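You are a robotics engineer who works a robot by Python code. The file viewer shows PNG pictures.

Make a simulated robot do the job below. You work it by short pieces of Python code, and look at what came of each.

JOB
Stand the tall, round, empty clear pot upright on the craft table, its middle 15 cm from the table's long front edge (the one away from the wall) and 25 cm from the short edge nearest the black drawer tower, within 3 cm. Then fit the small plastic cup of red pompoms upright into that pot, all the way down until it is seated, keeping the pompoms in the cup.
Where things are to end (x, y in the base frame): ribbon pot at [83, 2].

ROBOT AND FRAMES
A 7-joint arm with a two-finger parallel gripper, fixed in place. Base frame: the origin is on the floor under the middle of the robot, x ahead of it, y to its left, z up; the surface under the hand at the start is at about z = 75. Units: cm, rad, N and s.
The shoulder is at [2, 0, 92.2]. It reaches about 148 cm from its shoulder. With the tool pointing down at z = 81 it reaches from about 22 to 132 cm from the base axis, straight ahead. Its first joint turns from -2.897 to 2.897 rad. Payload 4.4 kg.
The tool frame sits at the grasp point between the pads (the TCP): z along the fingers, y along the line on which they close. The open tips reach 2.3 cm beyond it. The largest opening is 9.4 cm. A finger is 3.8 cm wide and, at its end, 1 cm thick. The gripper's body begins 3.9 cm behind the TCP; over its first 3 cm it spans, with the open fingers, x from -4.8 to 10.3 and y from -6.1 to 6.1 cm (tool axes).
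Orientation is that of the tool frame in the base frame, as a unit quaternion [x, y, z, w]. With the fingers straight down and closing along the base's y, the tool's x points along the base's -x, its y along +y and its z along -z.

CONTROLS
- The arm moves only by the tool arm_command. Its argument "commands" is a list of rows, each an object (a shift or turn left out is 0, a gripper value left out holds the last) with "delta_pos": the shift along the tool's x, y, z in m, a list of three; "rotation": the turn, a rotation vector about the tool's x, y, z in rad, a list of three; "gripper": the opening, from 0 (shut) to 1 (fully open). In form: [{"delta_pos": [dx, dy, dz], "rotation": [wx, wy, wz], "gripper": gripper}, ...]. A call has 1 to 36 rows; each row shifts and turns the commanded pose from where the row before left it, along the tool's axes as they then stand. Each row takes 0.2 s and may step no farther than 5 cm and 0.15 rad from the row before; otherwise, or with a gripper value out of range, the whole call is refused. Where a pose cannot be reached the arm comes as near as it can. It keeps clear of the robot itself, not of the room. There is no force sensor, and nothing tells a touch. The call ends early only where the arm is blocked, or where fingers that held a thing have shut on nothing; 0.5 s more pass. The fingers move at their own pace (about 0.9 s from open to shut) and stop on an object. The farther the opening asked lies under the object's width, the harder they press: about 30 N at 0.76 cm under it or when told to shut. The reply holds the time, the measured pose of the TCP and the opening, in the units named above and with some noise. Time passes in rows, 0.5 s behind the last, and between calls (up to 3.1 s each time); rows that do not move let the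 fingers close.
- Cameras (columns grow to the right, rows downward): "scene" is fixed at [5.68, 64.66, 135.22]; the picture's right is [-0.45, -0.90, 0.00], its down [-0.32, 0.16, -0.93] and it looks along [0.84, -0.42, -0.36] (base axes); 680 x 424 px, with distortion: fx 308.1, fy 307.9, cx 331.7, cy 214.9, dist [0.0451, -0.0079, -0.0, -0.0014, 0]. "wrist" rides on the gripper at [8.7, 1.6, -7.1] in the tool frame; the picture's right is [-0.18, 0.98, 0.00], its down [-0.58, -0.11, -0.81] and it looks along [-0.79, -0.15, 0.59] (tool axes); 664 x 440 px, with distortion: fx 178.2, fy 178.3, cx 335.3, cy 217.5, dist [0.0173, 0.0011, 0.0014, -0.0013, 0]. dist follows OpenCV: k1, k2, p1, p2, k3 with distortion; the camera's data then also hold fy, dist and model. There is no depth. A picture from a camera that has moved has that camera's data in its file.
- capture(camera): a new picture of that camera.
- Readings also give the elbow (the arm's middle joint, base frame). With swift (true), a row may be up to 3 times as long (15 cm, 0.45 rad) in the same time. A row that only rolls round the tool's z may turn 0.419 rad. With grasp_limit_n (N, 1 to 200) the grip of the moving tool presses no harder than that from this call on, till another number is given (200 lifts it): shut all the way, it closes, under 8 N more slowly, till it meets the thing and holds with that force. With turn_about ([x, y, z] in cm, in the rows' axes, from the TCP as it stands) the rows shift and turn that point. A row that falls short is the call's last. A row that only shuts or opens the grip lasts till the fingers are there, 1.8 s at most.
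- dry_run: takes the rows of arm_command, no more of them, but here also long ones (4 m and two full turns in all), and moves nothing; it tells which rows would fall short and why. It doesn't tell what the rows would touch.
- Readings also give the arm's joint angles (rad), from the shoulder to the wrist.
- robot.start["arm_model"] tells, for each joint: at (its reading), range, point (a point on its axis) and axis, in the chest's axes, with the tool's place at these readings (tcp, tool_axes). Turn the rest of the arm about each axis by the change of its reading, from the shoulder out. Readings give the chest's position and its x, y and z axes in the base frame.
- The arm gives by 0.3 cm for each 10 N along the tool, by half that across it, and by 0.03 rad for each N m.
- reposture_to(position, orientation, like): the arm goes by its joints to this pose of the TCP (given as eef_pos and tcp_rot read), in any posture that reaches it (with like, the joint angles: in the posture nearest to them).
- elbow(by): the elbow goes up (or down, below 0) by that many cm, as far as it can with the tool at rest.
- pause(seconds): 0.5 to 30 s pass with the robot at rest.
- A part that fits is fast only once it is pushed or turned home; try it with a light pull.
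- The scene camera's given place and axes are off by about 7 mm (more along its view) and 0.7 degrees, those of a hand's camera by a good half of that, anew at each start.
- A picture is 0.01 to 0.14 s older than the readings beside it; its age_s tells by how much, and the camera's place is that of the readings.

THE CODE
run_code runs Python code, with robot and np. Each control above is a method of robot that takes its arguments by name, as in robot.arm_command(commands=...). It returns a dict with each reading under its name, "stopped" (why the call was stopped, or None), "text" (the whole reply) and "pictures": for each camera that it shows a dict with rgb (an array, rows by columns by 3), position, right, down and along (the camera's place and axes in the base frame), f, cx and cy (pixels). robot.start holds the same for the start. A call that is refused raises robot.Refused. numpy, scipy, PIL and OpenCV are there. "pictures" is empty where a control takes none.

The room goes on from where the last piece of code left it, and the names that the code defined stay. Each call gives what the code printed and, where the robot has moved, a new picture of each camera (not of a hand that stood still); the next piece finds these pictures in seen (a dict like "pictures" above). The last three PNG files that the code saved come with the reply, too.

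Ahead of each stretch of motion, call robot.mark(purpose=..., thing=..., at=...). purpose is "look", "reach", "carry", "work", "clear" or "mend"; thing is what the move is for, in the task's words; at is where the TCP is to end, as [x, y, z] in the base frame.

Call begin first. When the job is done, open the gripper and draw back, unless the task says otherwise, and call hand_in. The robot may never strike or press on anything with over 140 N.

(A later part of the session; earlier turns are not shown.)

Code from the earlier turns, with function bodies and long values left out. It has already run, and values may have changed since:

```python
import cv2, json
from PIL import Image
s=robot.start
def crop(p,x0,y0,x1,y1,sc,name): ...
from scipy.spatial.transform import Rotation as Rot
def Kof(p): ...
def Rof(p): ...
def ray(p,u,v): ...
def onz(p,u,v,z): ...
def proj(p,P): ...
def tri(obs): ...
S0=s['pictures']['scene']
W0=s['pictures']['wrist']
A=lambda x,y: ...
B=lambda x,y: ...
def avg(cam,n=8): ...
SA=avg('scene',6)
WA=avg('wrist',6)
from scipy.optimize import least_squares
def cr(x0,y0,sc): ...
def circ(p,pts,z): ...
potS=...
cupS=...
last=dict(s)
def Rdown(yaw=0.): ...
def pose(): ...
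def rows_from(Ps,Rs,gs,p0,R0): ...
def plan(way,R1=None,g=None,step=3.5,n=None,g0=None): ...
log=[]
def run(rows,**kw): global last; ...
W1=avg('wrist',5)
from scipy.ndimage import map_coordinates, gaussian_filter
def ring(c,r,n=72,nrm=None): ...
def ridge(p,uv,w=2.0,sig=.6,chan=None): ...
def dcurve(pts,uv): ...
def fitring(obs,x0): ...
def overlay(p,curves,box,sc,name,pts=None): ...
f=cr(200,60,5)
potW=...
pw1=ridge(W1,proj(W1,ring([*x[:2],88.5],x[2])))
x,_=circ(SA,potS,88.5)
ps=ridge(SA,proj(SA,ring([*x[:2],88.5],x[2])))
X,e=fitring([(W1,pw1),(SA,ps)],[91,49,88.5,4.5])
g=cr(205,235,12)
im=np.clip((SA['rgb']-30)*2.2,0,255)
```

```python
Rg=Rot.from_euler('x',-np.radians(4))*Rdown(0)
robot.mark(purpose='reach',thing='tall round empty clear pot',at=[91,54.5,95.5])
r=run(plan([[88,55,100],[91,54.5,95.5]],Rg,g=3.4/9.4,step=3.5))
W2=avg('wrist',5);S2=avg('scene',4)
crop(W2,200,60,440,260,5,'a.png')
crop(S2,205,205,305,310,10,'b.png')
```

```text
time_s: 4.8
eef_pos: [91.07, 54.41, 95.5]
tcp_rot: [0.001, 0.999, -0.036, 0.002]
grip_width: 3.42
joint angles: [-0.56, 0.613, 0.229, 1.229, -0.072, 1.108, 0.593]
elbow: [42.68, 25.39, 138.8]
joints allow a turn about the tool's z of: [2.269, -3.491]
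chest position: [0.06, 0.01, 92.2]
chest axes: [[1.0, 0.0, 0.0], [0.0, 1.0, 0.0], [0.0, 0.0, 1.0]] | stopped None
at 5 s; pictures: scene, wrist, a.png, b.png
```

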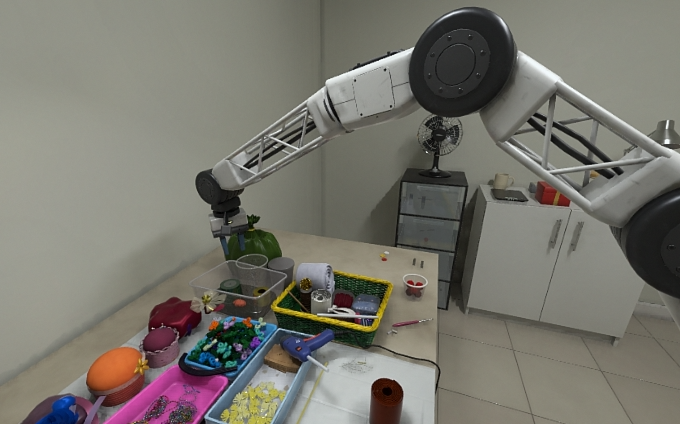

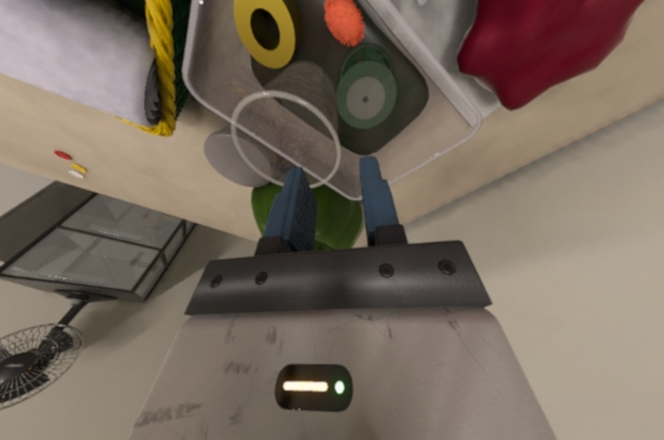

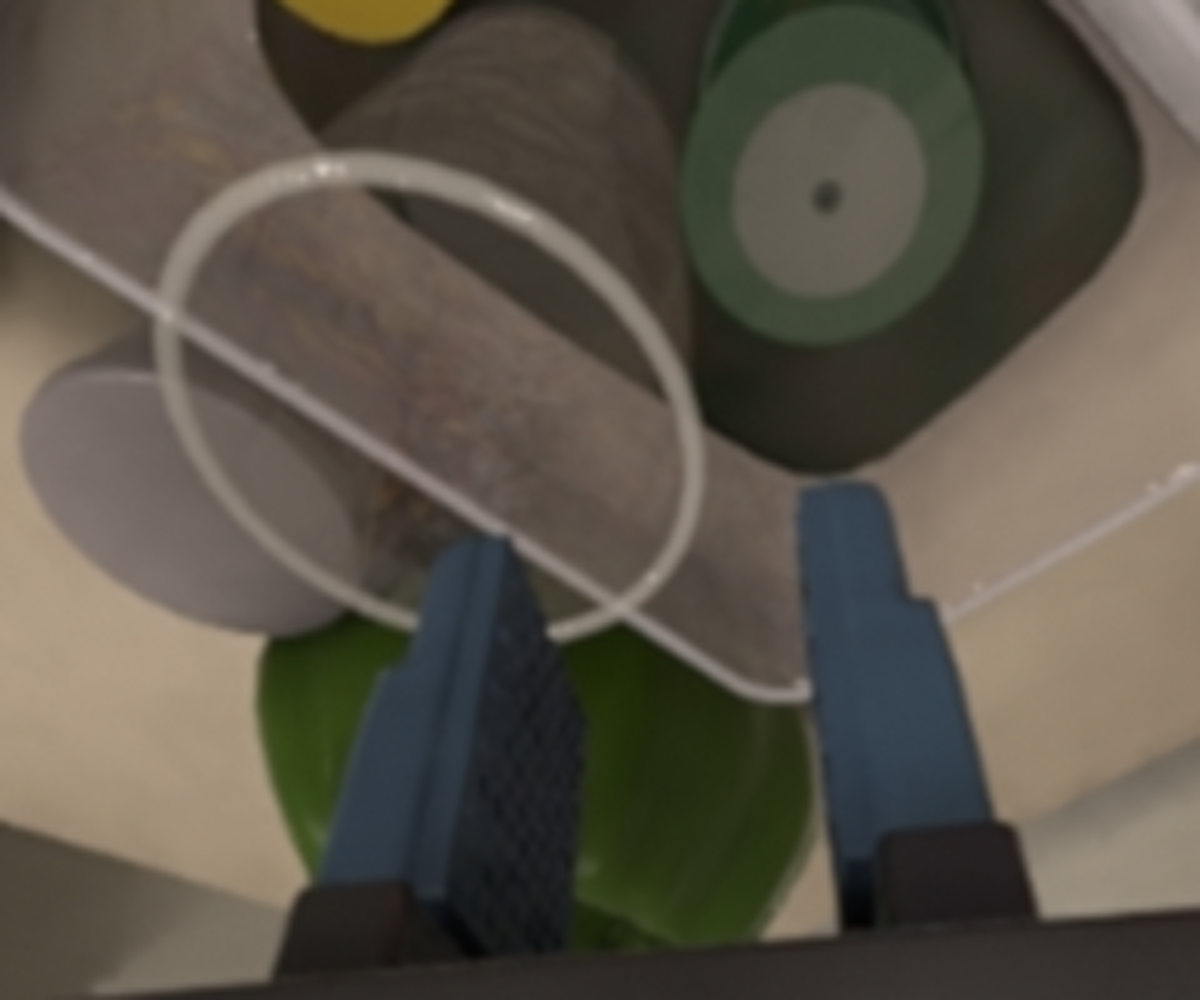

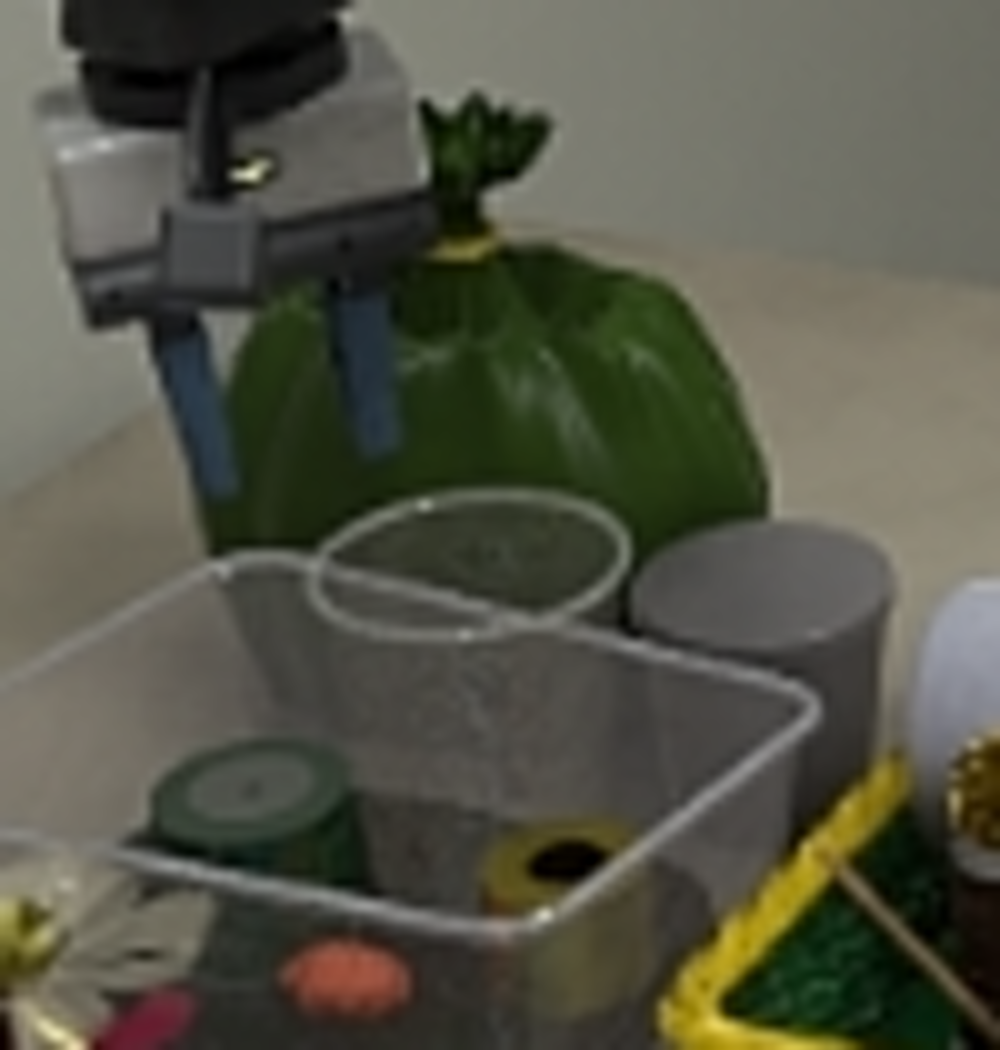

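```python
f=cr(200,60,5)
potW2=[f(*q) for q in [(168,320),(200,230),(270,180),(360,168),(510,210),(620,300),(680,400),(692,480),(655,575),(580,628),(380,610),(270,540),(195,440)]]
for z in (88,88.5,89): print(z,circ(W2,potW2,z),circ(W1,pw1,z),circ(SA,ps,z))
x,_=circ(W2,potW2,88.6); pw2=ridge(W2,proj(W2,ring([*x[:2],88.6],x[2])),w=4,sig=1.2)
print('W only',fitring([(W1,pw1),(W2,np.array(potW2))],X))
X,e=fitring([(W1,pw1),(W2,pw2),(SA,ps)],X);print(X,e)
print('green',tri([(W2,*f(826,197)),(W1,*f(754,474))]),tri([(W2,*f(826,197)),(SA,*g(303,582))]))
b2=[f(*q) for q in [(440,32),(480,12),(530,6),(580,18),(620,48)]]
h=cr(260,110,10)
b1=[h(*q) for q in [(535,212),(580,213),(630,230),(680,268),(715,320)]]
for z in (75,76,77,78,79):
    print(z,[np.round(np.linalg.norm(onz(W2,*q,z)[:2]-X[:2]),2) for q in b2],[np.round(np.linalg.norm(onz(W1,*q,z)[:2]-X[:2]),2) for q in b1])
# finger model check
def finger(p0,R,w):
    out=[]
    for sg in (-1,1):
        for x in (-1.9,1.9):
            for y in (w/2,w/2+1):
                out+= [[x,sg*y,z] for z in np.linspace(-2.3,2.3,24)]
        for y in (w/2,w/2+1): out+=[[x,sg*y,2.3] for x in np.linspace(-1.9,1.9,20)]
    return p0+R.apply(np.array(out))
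overlay(W2,[ring(X[:3],X[3]),finger(*pose(),3.42),ring([X[0],X[1],77.5],3.4)],(220,50,420,260),5,'a.png')
overlay(S2,[ring(X[:3],X[3]),finger(*pose(),3.42)],(205,215,285,285),12,'b.png')
```

```text
88 (array([91.28, 49.34,  4.72]), np.float64(0.05219477421847018)) (array([91.54, 49.36,  4.65]), np.float64(0.06512357469596923)) (array([92.2 , 49.18,  4.49]), np.float64(0.14042868206797934))
88.5 (array([90.97, 49.59,  4.56]), np.float64(0.05039990577904593)) (array([91.09, 49.54,  4.54]), np.float64(0.06366732302566622)) (array([91.28, 49.34,  4.44]), np.float64(0.13894172016552106))
89 (array([90.67, 49.84,  4.4 ]), np.float64(0.04860503733962062)) (array([90.64, 49.72,  4.44]), np.float64(0.062211071355362406)) (array([90.37, 49.5 ,  4.4 ]), np.float64(0.13745475826306536))
W only (array([90.82, 49.66, 88.8 ,  4.5 ]), np.float64(0.4253702398240665))
[90.86 49.64 88.7   4.51] 0.4945105233620632
green (array([89.79, 56.7 , 83.49]), [np.float64(0.00840792609603122), np.float64(0.008407926096032378)]) (array([89.71, 56.6 , 83.67]), [np.float64(0.09582272816558675), np.float64(0.09582272816559013)])
75 [np.float64(3.46), np.float64(3.13), np.float64(2.92), np.float64(2.89), np.float64(2.89)] [np.float64(1.99), np.float64(2.04), np.float64(2.26), np.float64(2.7), np.float64(3.29)]
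76 [np.float64(3.45), np.float64(3.25), np.float64(3.15), np.float64(3.18), np.float64(3.18)] [np.float64(2.5), np.float64(2.58), np.float64(2.71), np.float64(2.95), np.float64(3.31)]
77 [np.float64(3.5), np.float64(3.41), np.float64(3.41), np.float64(3.47), np.float64(3.47)] [np.float64(3.02), np.float64(3.11), np.float64(3.19), np.float64(3.29), np.float64(3.43)]
78 [np.float64(3.58), np.float64(3.59), np.float64(3.67), np.float64(3.76), np.float64(3.76)] [np.float64(3.55), np.float64(3.65), np.float64(3.69), np.float64(3.67), np.float64(3.64)]
79 [np.float64(3.7), np.float64(3.8), np.float64(3.94), np.float64(4.06), np.float64(4.05)] [np.float64(4.08), np.float64(4.18), np.float64(4.2), np.float64(4.1), np.float64(3.94)]
at 5 s; pictures: a.png, b.png
```

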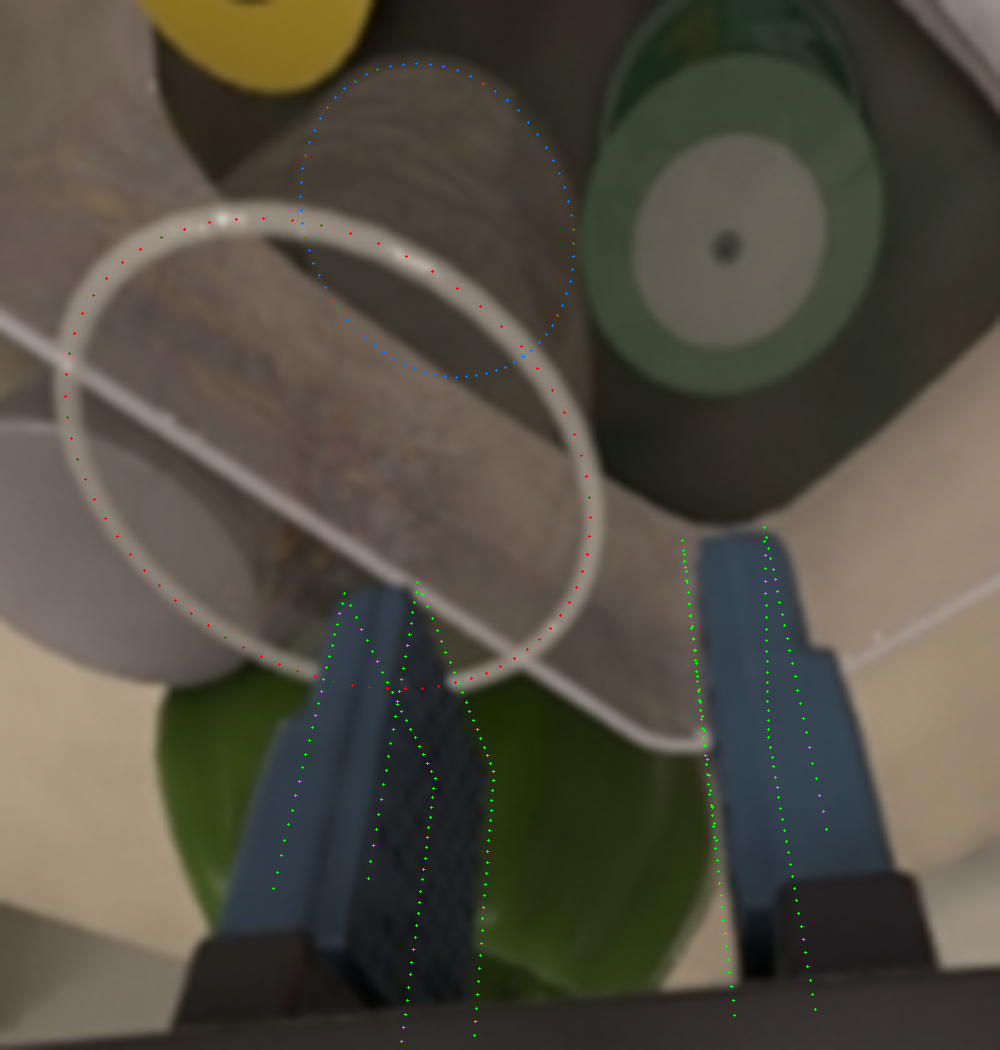

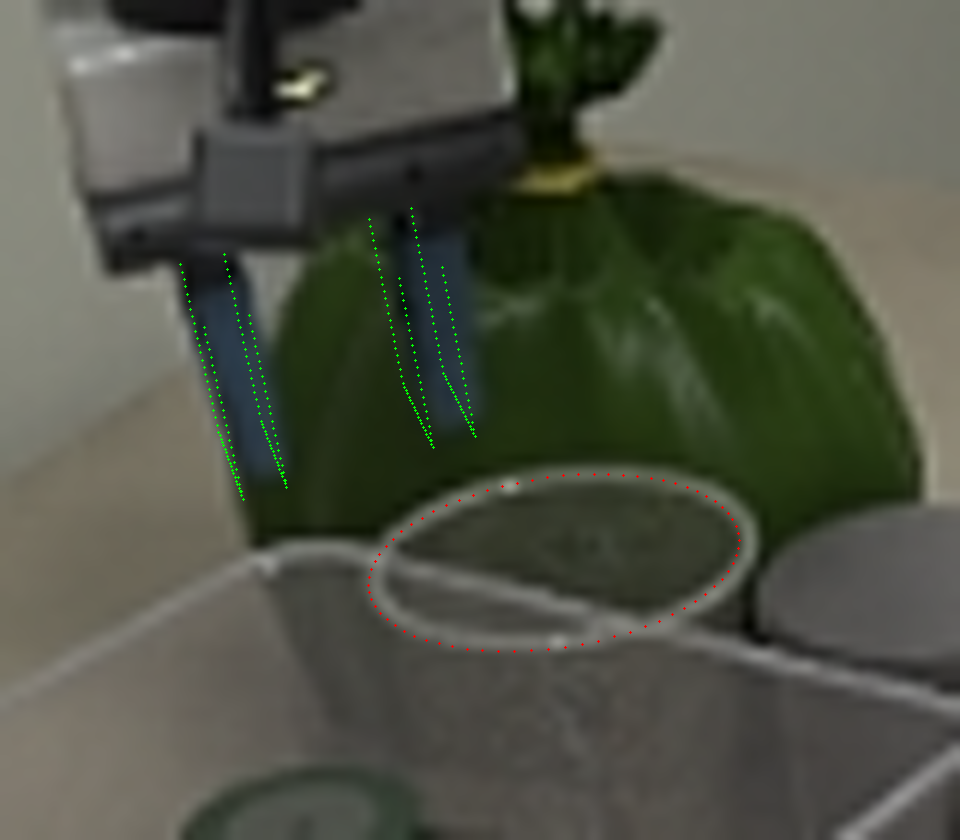

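```python
robot.mark(purpose='reach',thing='tall round empty clear pot',at=[90.86,53.87,87.7])
rows=plan([90.86,53.87,87.7],Rg,step=2.2)
rows+=[{},{'gripper':0.0}]
r=run(rows,grasp_limit_n=12)
W3=avg('wrist',4);S3=avg('scene',4)
overlay(W3,[ring(X[:3],X[3])],(140,60,440,280),4,'a.png')
overlay(S3,[ring(X[:3],X[3])],(205,215,305,310),10,'b.png')
```

```text
time_s: 7.9
eef_pos: [90.96, 53.96, 87.65]
tcp_rot: [-0.001, 0.999, -0.035, -0.001]
grip_width: 0.86
joint angles: [-0.555, 0.644, 0.271, 1.246, -0.07, 1.021, 0.592]
elbow: [44.52, 26.57, 135.8]
joints allow a turn about the tool's z of: [2.269, -3.491]
chest position: [0.06, 0.01, 92.2]
chest axes: [[1.0, 0.0, 0.0], [0.0, 1.0, 0.0], [0.0, 0.0, 1.0]] | stopped None
at 8 s; pictures: scene, wrist, a.png, b.png
```

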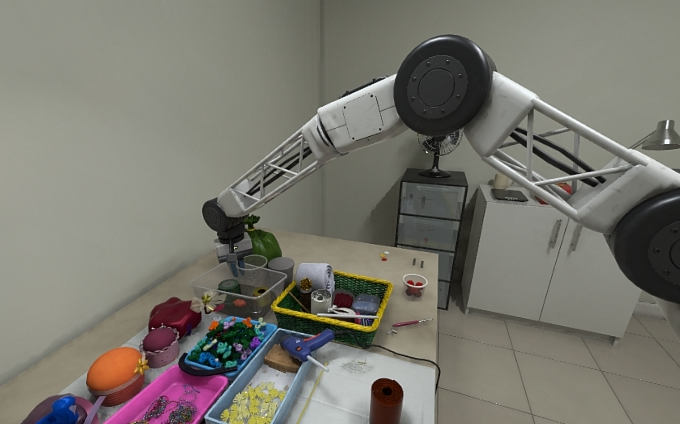

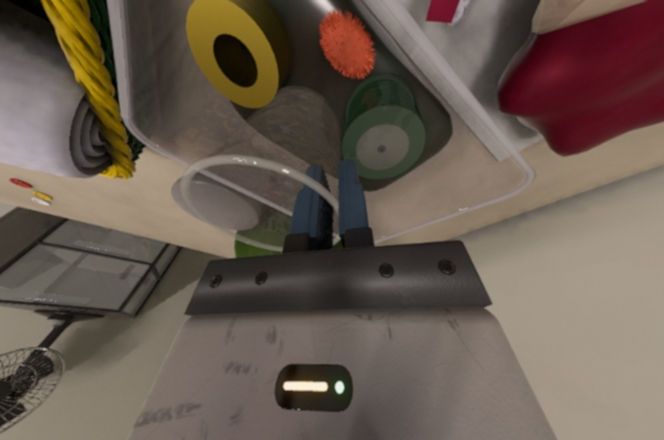

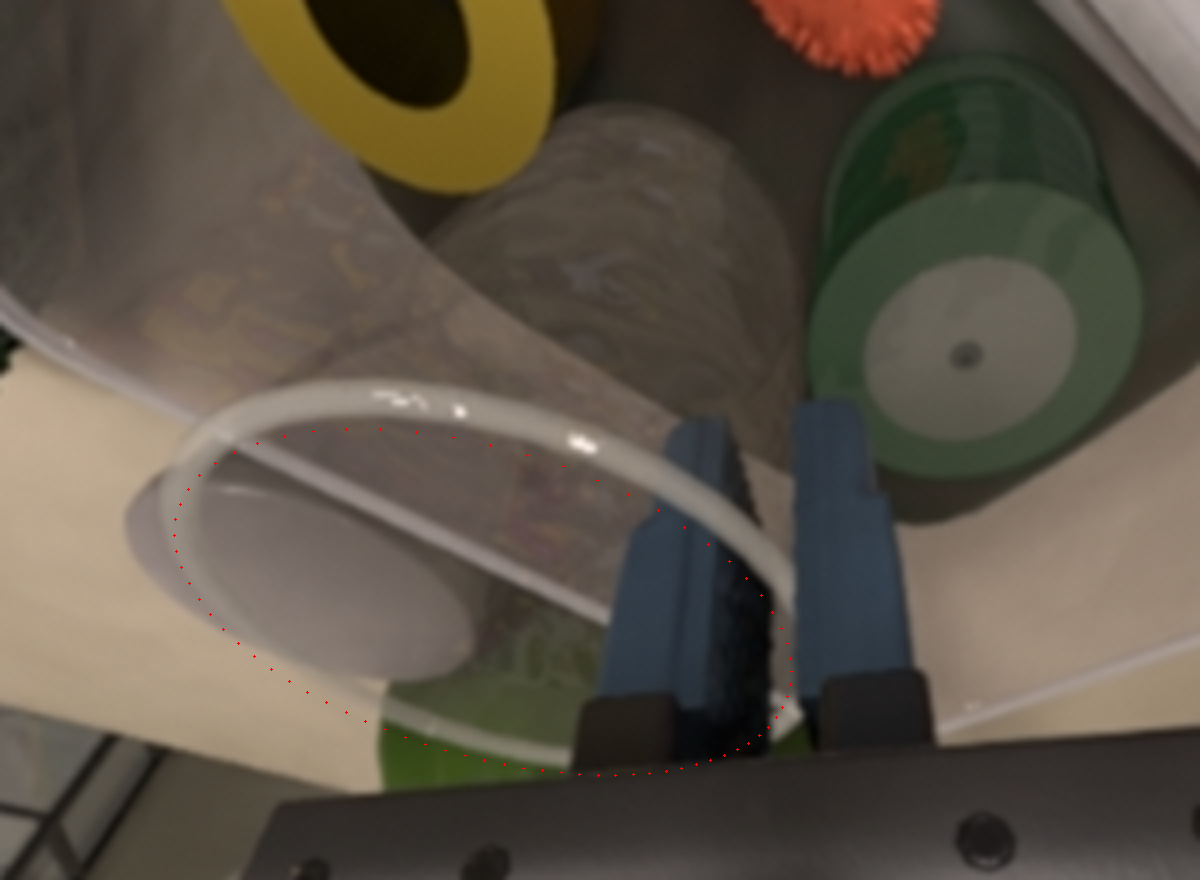

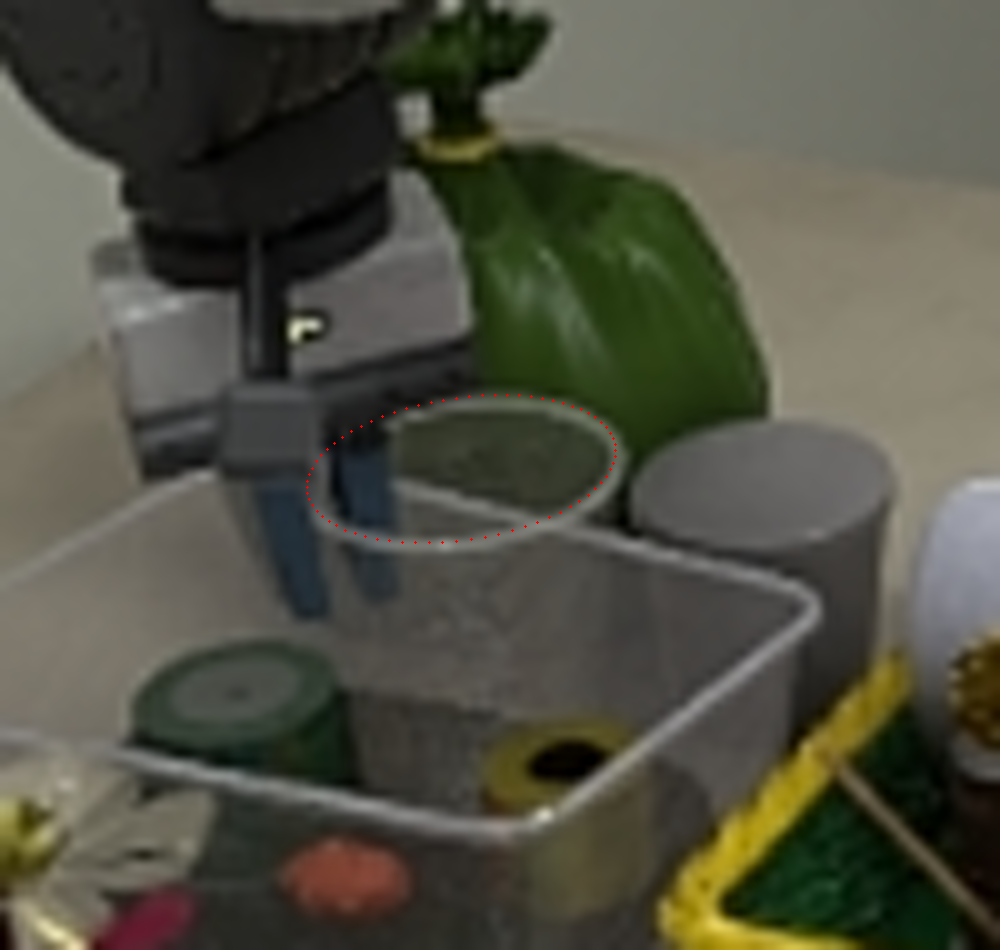

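```python
print('basket corner',tri([(S0,*A(1055,420)),(W0,*B(308,420))]))
print('gold',tri([(S0,*A(630,420)),(W1,196,107)]))
for z in (83,84,85): print(z,onz(S0,*A(1055,420),z),onz(S0,*A(780,362),z),onz(W1,227,170,z),onz(W1,0,82,z))
for z in (87,89,91): print('roll top',z,onz(S0,*A(680,316),z),onz(W1,185,150,z))
print('clips',tri([(S0,*A(1171,310)),(W1,59,170)]),tri([(S0,*A(1210,322)),(W1,34,160)]))
print('pomp',tri([(S0,*A(1021,297)),(W1,127,186),(W2,63,155)]))
overlay(SA,[ring([83,2,75],3.65),ring([83,2,86],4.5)],(320,225,450,330),8,'a.png')
```

```text
basket corner (array([70.24, 12.32, 82.09]), [np.float64(0.19972610296595575), np.float64(0.19972610296596455)])
gold (array([78.63, 36.98, 83.98]), [np.float64(0.16989801119335607), np.float64(0.16989801119336356)])
83 [68.84 13.42 83.  ] [82.02 25.21 83.  ] [89.27 33.39 83.  ] [72.77 15.69 83.  ]
84 [67.63 14.4  84.  ] [80.56 25.97 84.  ] [88.62 34.27 84.  ] [72.72 17.22 84.  ]
85 [66.42 15.38 85.  ] [79.1  26.72 85.  ] [87.96 35.15 85.  ] [72.67 18.74 85.  ]
roll top 87 [83.8  31.34 87.  ] [82.4  33.42 87.  ]
roll top 89 [80.56 32.72 89.  ] [81.46 35.48 89.  ]
roll top 91 [77.32 34.1  91.  ] [80.51 37.54 91.  ]
clips (array([ 87.99, -12.83,  74.37]), [np.float64(0.10705133987443613), np.float64(0.1070513398744267)]) (array([ 84.97, -14.1 ,  74.45]), [np.float64(0.04372282158765282), np.float64(0.043722821587654684)])
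pomp (array([94.75, -3.18, 74.53]), [np.float64(0.09485663104866665), np.float64(0.1696931564442227), np.float64(0.10349795447091148)])
at 8 s; pictures: a.png
```

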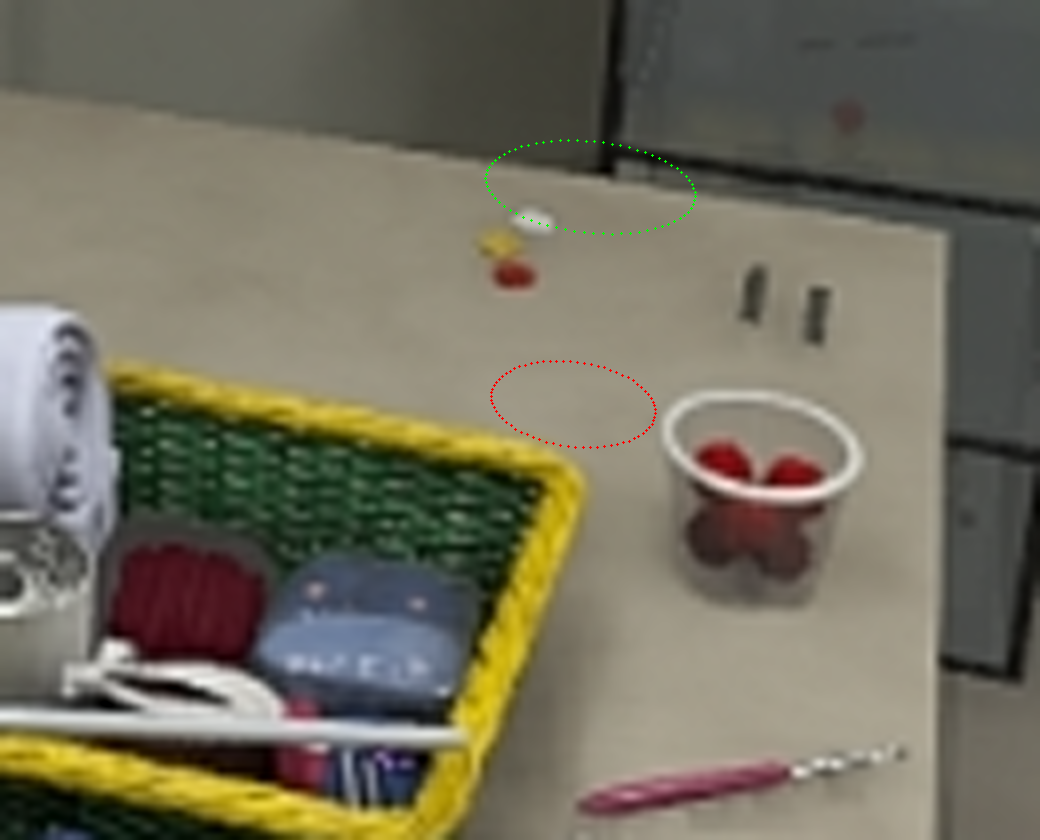

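```python
robot.mark(purpose='carry',thing='tall round empty clear pot',at=[83,6.25,89.5])
rows=plan([[90.9,53.95,97],[90.9,53.95,102.5],[89.5,42,102.5],[85,18,101],[83,6.25,97],[83,6.25,89.5]],Rg,step=4.2)
print(len(rows))
r=run(rows)
W4=avg('wrist',5);S4=avg('scene',6)
crop(W4,140,0,440,280,4,'a.png')
crop(S4,340,210,450,310,10,'b.png')
```

```text
25
time_s: 13.4
eef_pos: [83.1, 6.25, 89.65]
tcp_rot: [0.0, 0.999, -0.035, -0.001]
grip_width: 0.85
joint angles: [-0.093, 0.288, 0.37, 1.707, -0.099, 0.785, 0.162]
elbow: [36.03, 3.22, 148.27]
joints allow a turn about the tool's z of: [2.793, -3.142]
chest position: [0.06, 0.01, 92.2]
chest axes: [[1.0, 0.0, 0.0], [0.0, 1.0, 0.0], [0.0, 0.0, 1.0]] | stopped None
at 13 s; pictures: scene, wrist, a.png, b.png
```

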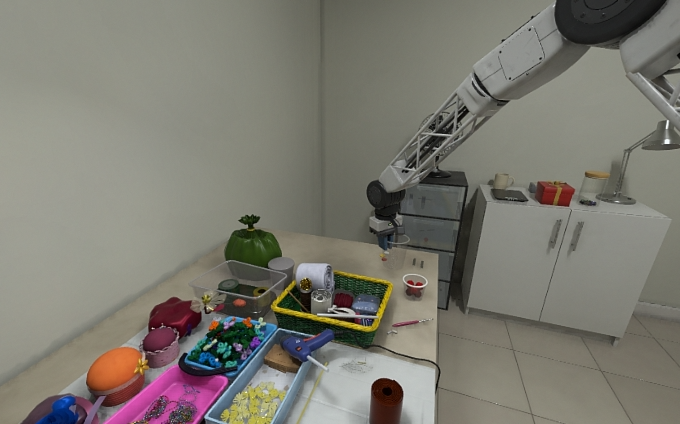

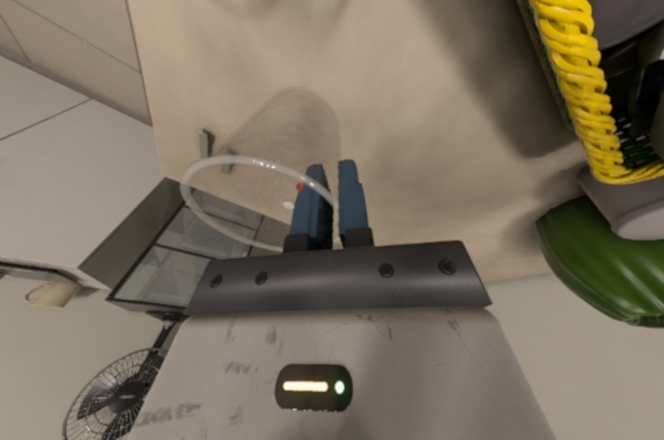

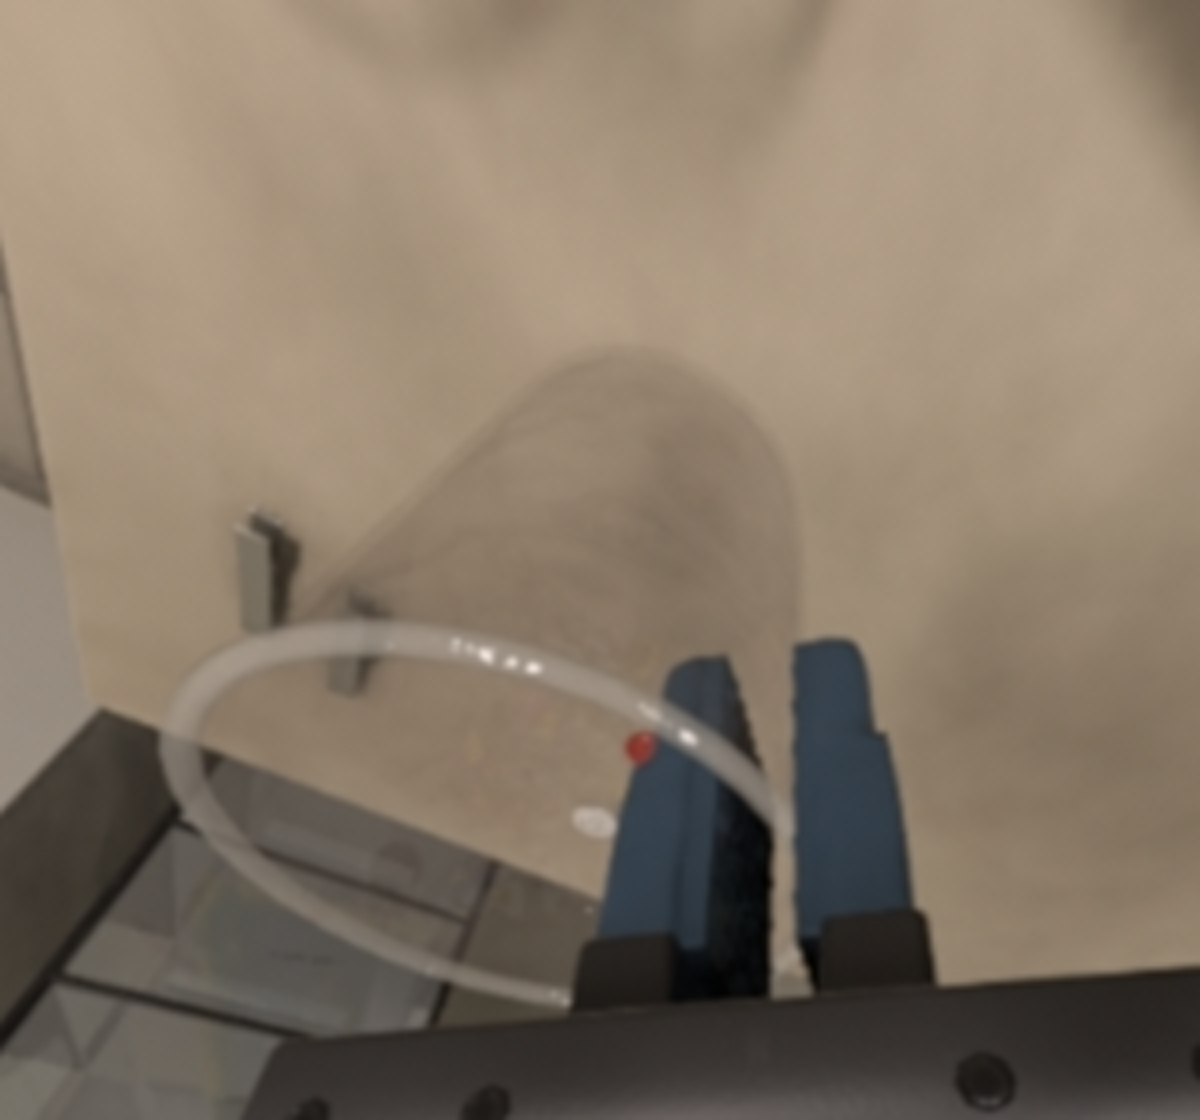

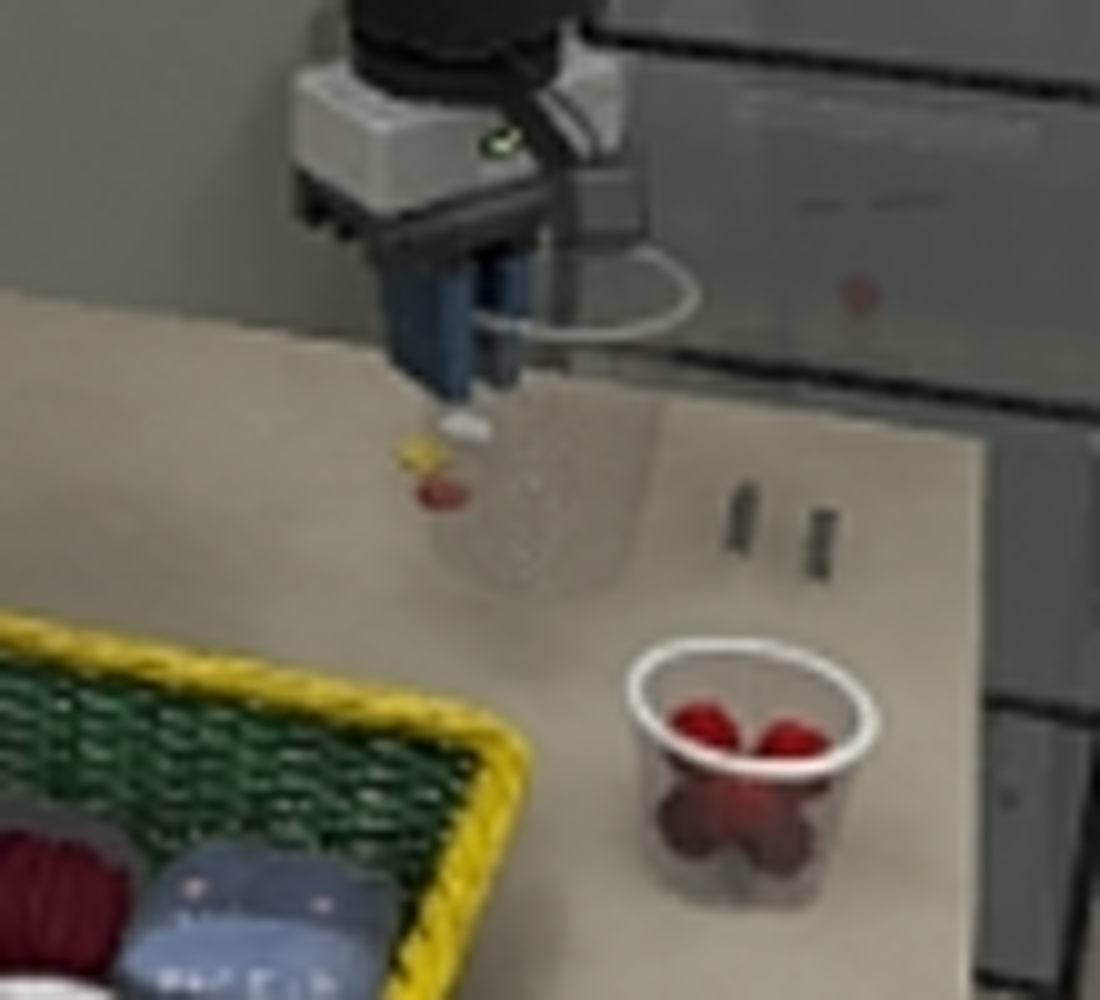

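```python
def tiles(items,name,half=15,sc=10,cols=4):
    T=[]
    for p,u,v in items:
        im=np.pad(np.asarray(p['rgb']).astype(np.uint8),((40,40),(40,40),(0,0)))
        c=cv2.resize(im[v-half+40:v+half+40,u-half+40:u+half+40],None,fx=sc,fy=sc,interpolation=cv2.INTER_CUBIC);T.append(c)
    while len(T)%cols: T.append(T[0]*0)
    Image.fromarray(np.vstack([np.hstack(T[i:i+cols]) for i in range(0,len(T),cols)])).save(name)
it1=[(SA,384,256),(WA,190,232),(W1,131,192),(W2,70,164),(W3,22,182),(W3,42,198),(W4,293,197),(W4,166,177),(SA,438,253),(WA,135,228),(SA,418,263),(W4,205,140),(W1,33,160),(W1,59,170),(W4,228,162),(WA,153,222)]
tiles(it1,'a.png')
it2=[(SA,420,200),(W1,160,245),(W2,120,235),(W4,160,265)]
tiles(it2,'b.png',half=40,sc=8,cols=2)
```

```text
at 13 s; pictures: a.png, b.png
```

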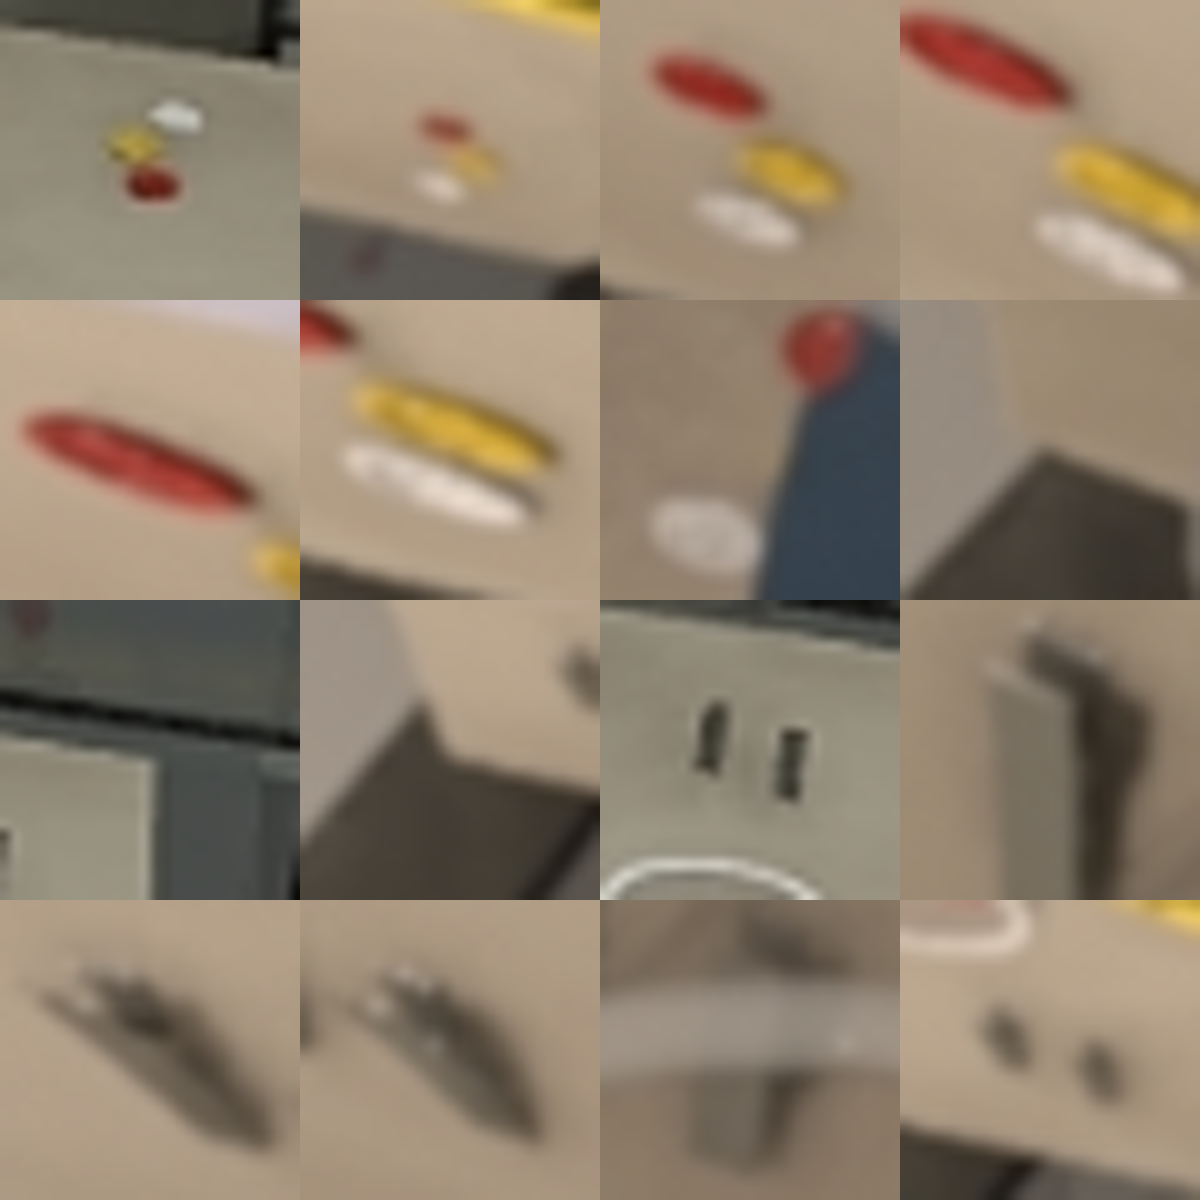

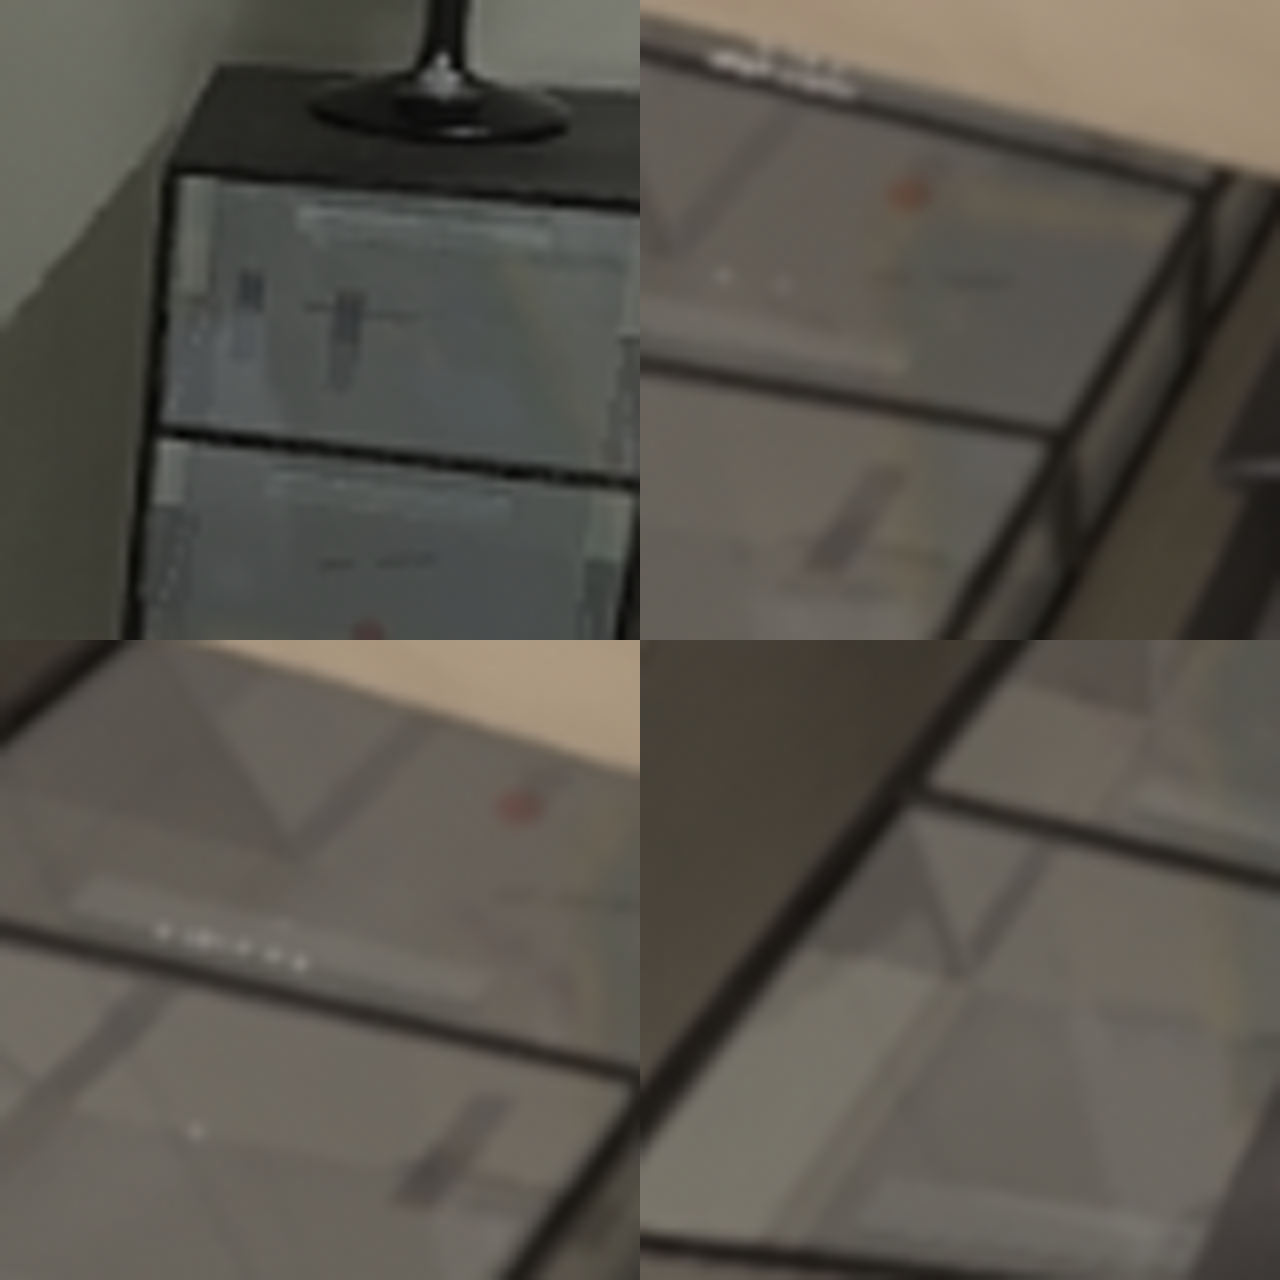

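```python
def T(items,x,y,half=15,sc=10,cols=4):
    n=2*half*sc;i=int(y//n)*cols+int(x//n);p,u,v=items[i]
    return (p,u-half+(x%n+.5)/sc-.5,v-half+(y%n+.5)/sc-.5)
t1=lambda x,y:T(it1,x,y); t2=lambda x,y:T(it2,x,y,40,8,2)
f=cr(200,60,5);g=cr(205,235,12);f3=cr(140,60,4);f4=cr(140,0,4);g4=cr(340,210,10)
LM={'red':[t1(152,185),t1(446,128),t1(708,87),t1(984,62),t1(136,462)],
'yel':[t1(134,147),t1(474,163),t1(790,174),t1(1134,190),t1(452,428)],
'white':[t1(176,117),t1(440,187),t1(748,220),t1(1110,252),t1(436,486),t1(708,533)],
'corner':[t1(157,762),t1(447,757),t1(1040,449)],
'green':[(SA,*g(303,582)),(W1,*f(754,474)),(W2,*f(826,197)),(W3,*f3(966,354))],
'yhole':[(SA,*g(683,670)),(W1,*f(486,329))],
'dot':[t2(369,633),t2(909,194),t2(520,807),t1(368,260),(W4,*f4(398,860))],
'j1':[t2(152,433),t2(1060,440)],
'j2':[t2(638,485),t2(905,793)],
}
def isw(p): return p['f']<200
def corr(p,c):
    c=c[:6] if isw(p) else c[6:12]
    q=dict(p);R=Rof(p);q['position']=np.array(p['position'])+R@c[:3];R2=R@Rot.from_rotvec(c[3:6]).as_matrix()
    q['right'],q['down'],q['along']=R2.T;return q
sig=np.array([.3,.3,.35,.006,.006,.006,.5,.5,.9,.01,.01,.01])
rim4=np.array([f4(*q) for q in [(180,745),(195,700),(250,655),(340,638),(420,643),(520,664),(600,692),(690,740),(760,795),(200,805),(260,870),(340,925),(440,970),(530,996)]])
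rimS4=np.array([g4(*q) for q in [(660,258),(685,275),(693,295),(675,317),(630,331),(580,334),(520,328),(485,320)]])
potS_=np.array(potS)
RG=[([(W1,pw1[::4]),(W2,np.array(potW2)),(SA,potS_)],[90.86,49.66,88.7]),([(W4,rim4),(S4,rimS4)],[83,2,90.5])]
def bundle(LM,RG,extra=None):
    names=list(LM);x0=np.r_[np.zeros(12),np.concatenate([tri(LM[n])[0] for n in names]),np.concatenate([r[1] for r in RG]),4.5]
    def res(x):
        o=[x[:12]/sig]
        for i,n in enumerate(names):
            for p,u,v in LM[n]: o.append((proj(corr(p,x),x[12+3*i:15+3*i])[0]-[u,v])/(.6 if isw(p) else .3))
        k=12+3*len(names)
        for j,(ob,_) in enumerate(RG):
            for p,pts in ob: o.append(dcurve(pts,proj(corr(p,x),ring(x[k+3*j:k+3*j+3],x[-1],90)))/(.7 if isw(p) else .4))
        return np.concatenate(o)
    r=least_squares(res,x0,loss='soft_l1');x=r.x
    cov=np.linalg.inv(r.jac.T@r.jac);sd=np.sqrt(np.diag(cov))
    print('rms',np.sqrt(np.mean(r.fun**2)));print('wrist',x[:3],np.degrees(x[3:6]),sd[:3],'scene',x[6:9],np.degrees(x[9:12]))
    for i,n in enumerate(names): print(n,x[12+3*i:15+3*i],sd[12+3*i:15+3*i])
    print(x[12+3*len(names):],sd[12+3*len(names):]);return x
xb=bundle(LM,RG);CAL=xb[:12]
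C=lambda p:corr(p,CAL)
c4=xb[-4:-1]
bS=[g4(*q) for q in [(435,560),(460,585),(500,597),(550,601),(590,595),(620,575)]]
bW=[f4(*q) for q in [(560,365),(590,350),(630,345),(680,357),(720,382),(755,420)]]
for z in (78,78.5,79,79.5,80,80.5):
    print(z,np.array([np.linalg.norm(onz(C(S4),*q,z)[:2]-c4[:2]) for q in bS]),np.array([np.linalg.norm(onz(C(W4),*q,z)[:2]-c4[:2]) for q in bW]))
d=np.clip(128+(S4['rgb']-SA['rgb']*S4['rgb'][262:270,360:375].mean()/SA['rgb'][262:270,360:375].mean())*6,0,255)
crop(d,340,210,450,310,10,'a.png')
```

```text
rms 3.329121236872133
wrist [-0.01 -0.02  0.12] [ 0.07  0.23 -0.05] [0.27 0.27 0.34] scene [ 0.19 -0.03 -0.4 ] [ 0.01 -0.3  -0.23]
red [94.91 -2.86 74.46] [0.36 0.35 0.31]
yel [97.85 -4.05 74.54] [0.37 0.37 0.32]
white [99.22 -7.21 74.56] [0.36 0.33 0.31]
corner [ 90.48 -27.76  73.44] [0.43 0.62 0.45]
green [89.83 56.89 83.48] [0.35 0.3  0.33]
yhole [84.21 49.   81.92] [0.38 0.3  0.35]
dot [148.28 -76.76  45.53] [0.89 1.39 0.72]
j1 [154.71 -57.22  65.12] [1.26 1.43 0.68]
j2 [126.78 -80.55  66.46] [1.21 1.96 0.74]
[90.89 49.73 88.7  82.8   1.92 90.16  4.48] [0.34 0.29 0.29 0.34 0.29 0.29 0.04]
78 [3.73 2.64 1.56 1.11 2.   3.36] [3.23 3.23 3.25 3.27 3.31 3.37]
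78.5 [3.56 2.93 2.23 1.89 2.23 3.05] [3.31 3.36 3.42 3.47 3.5  3.53]
79 [3.6  3.41 3.   2.72 2.74 2.97] [3.41 3.5  3.59 3.66 3.69 3.69]
79.5 [3.84 4.03 3.81 3.56 3.39 3.15] [3.52 3.65 3.77 3.86 3.88 3.86]
80 [4.26 4.72 4.63 4.41 4.12 3.55] [3.64 3.81 3.95 4.05 4.07 4.03]
80.5 [4.8  5.46 5.47 5.27 4.9  4.1 ] [3.78 3.97 4.14 4.25 4.26 4.2 ]
at 13 s; pictures: a.png
```

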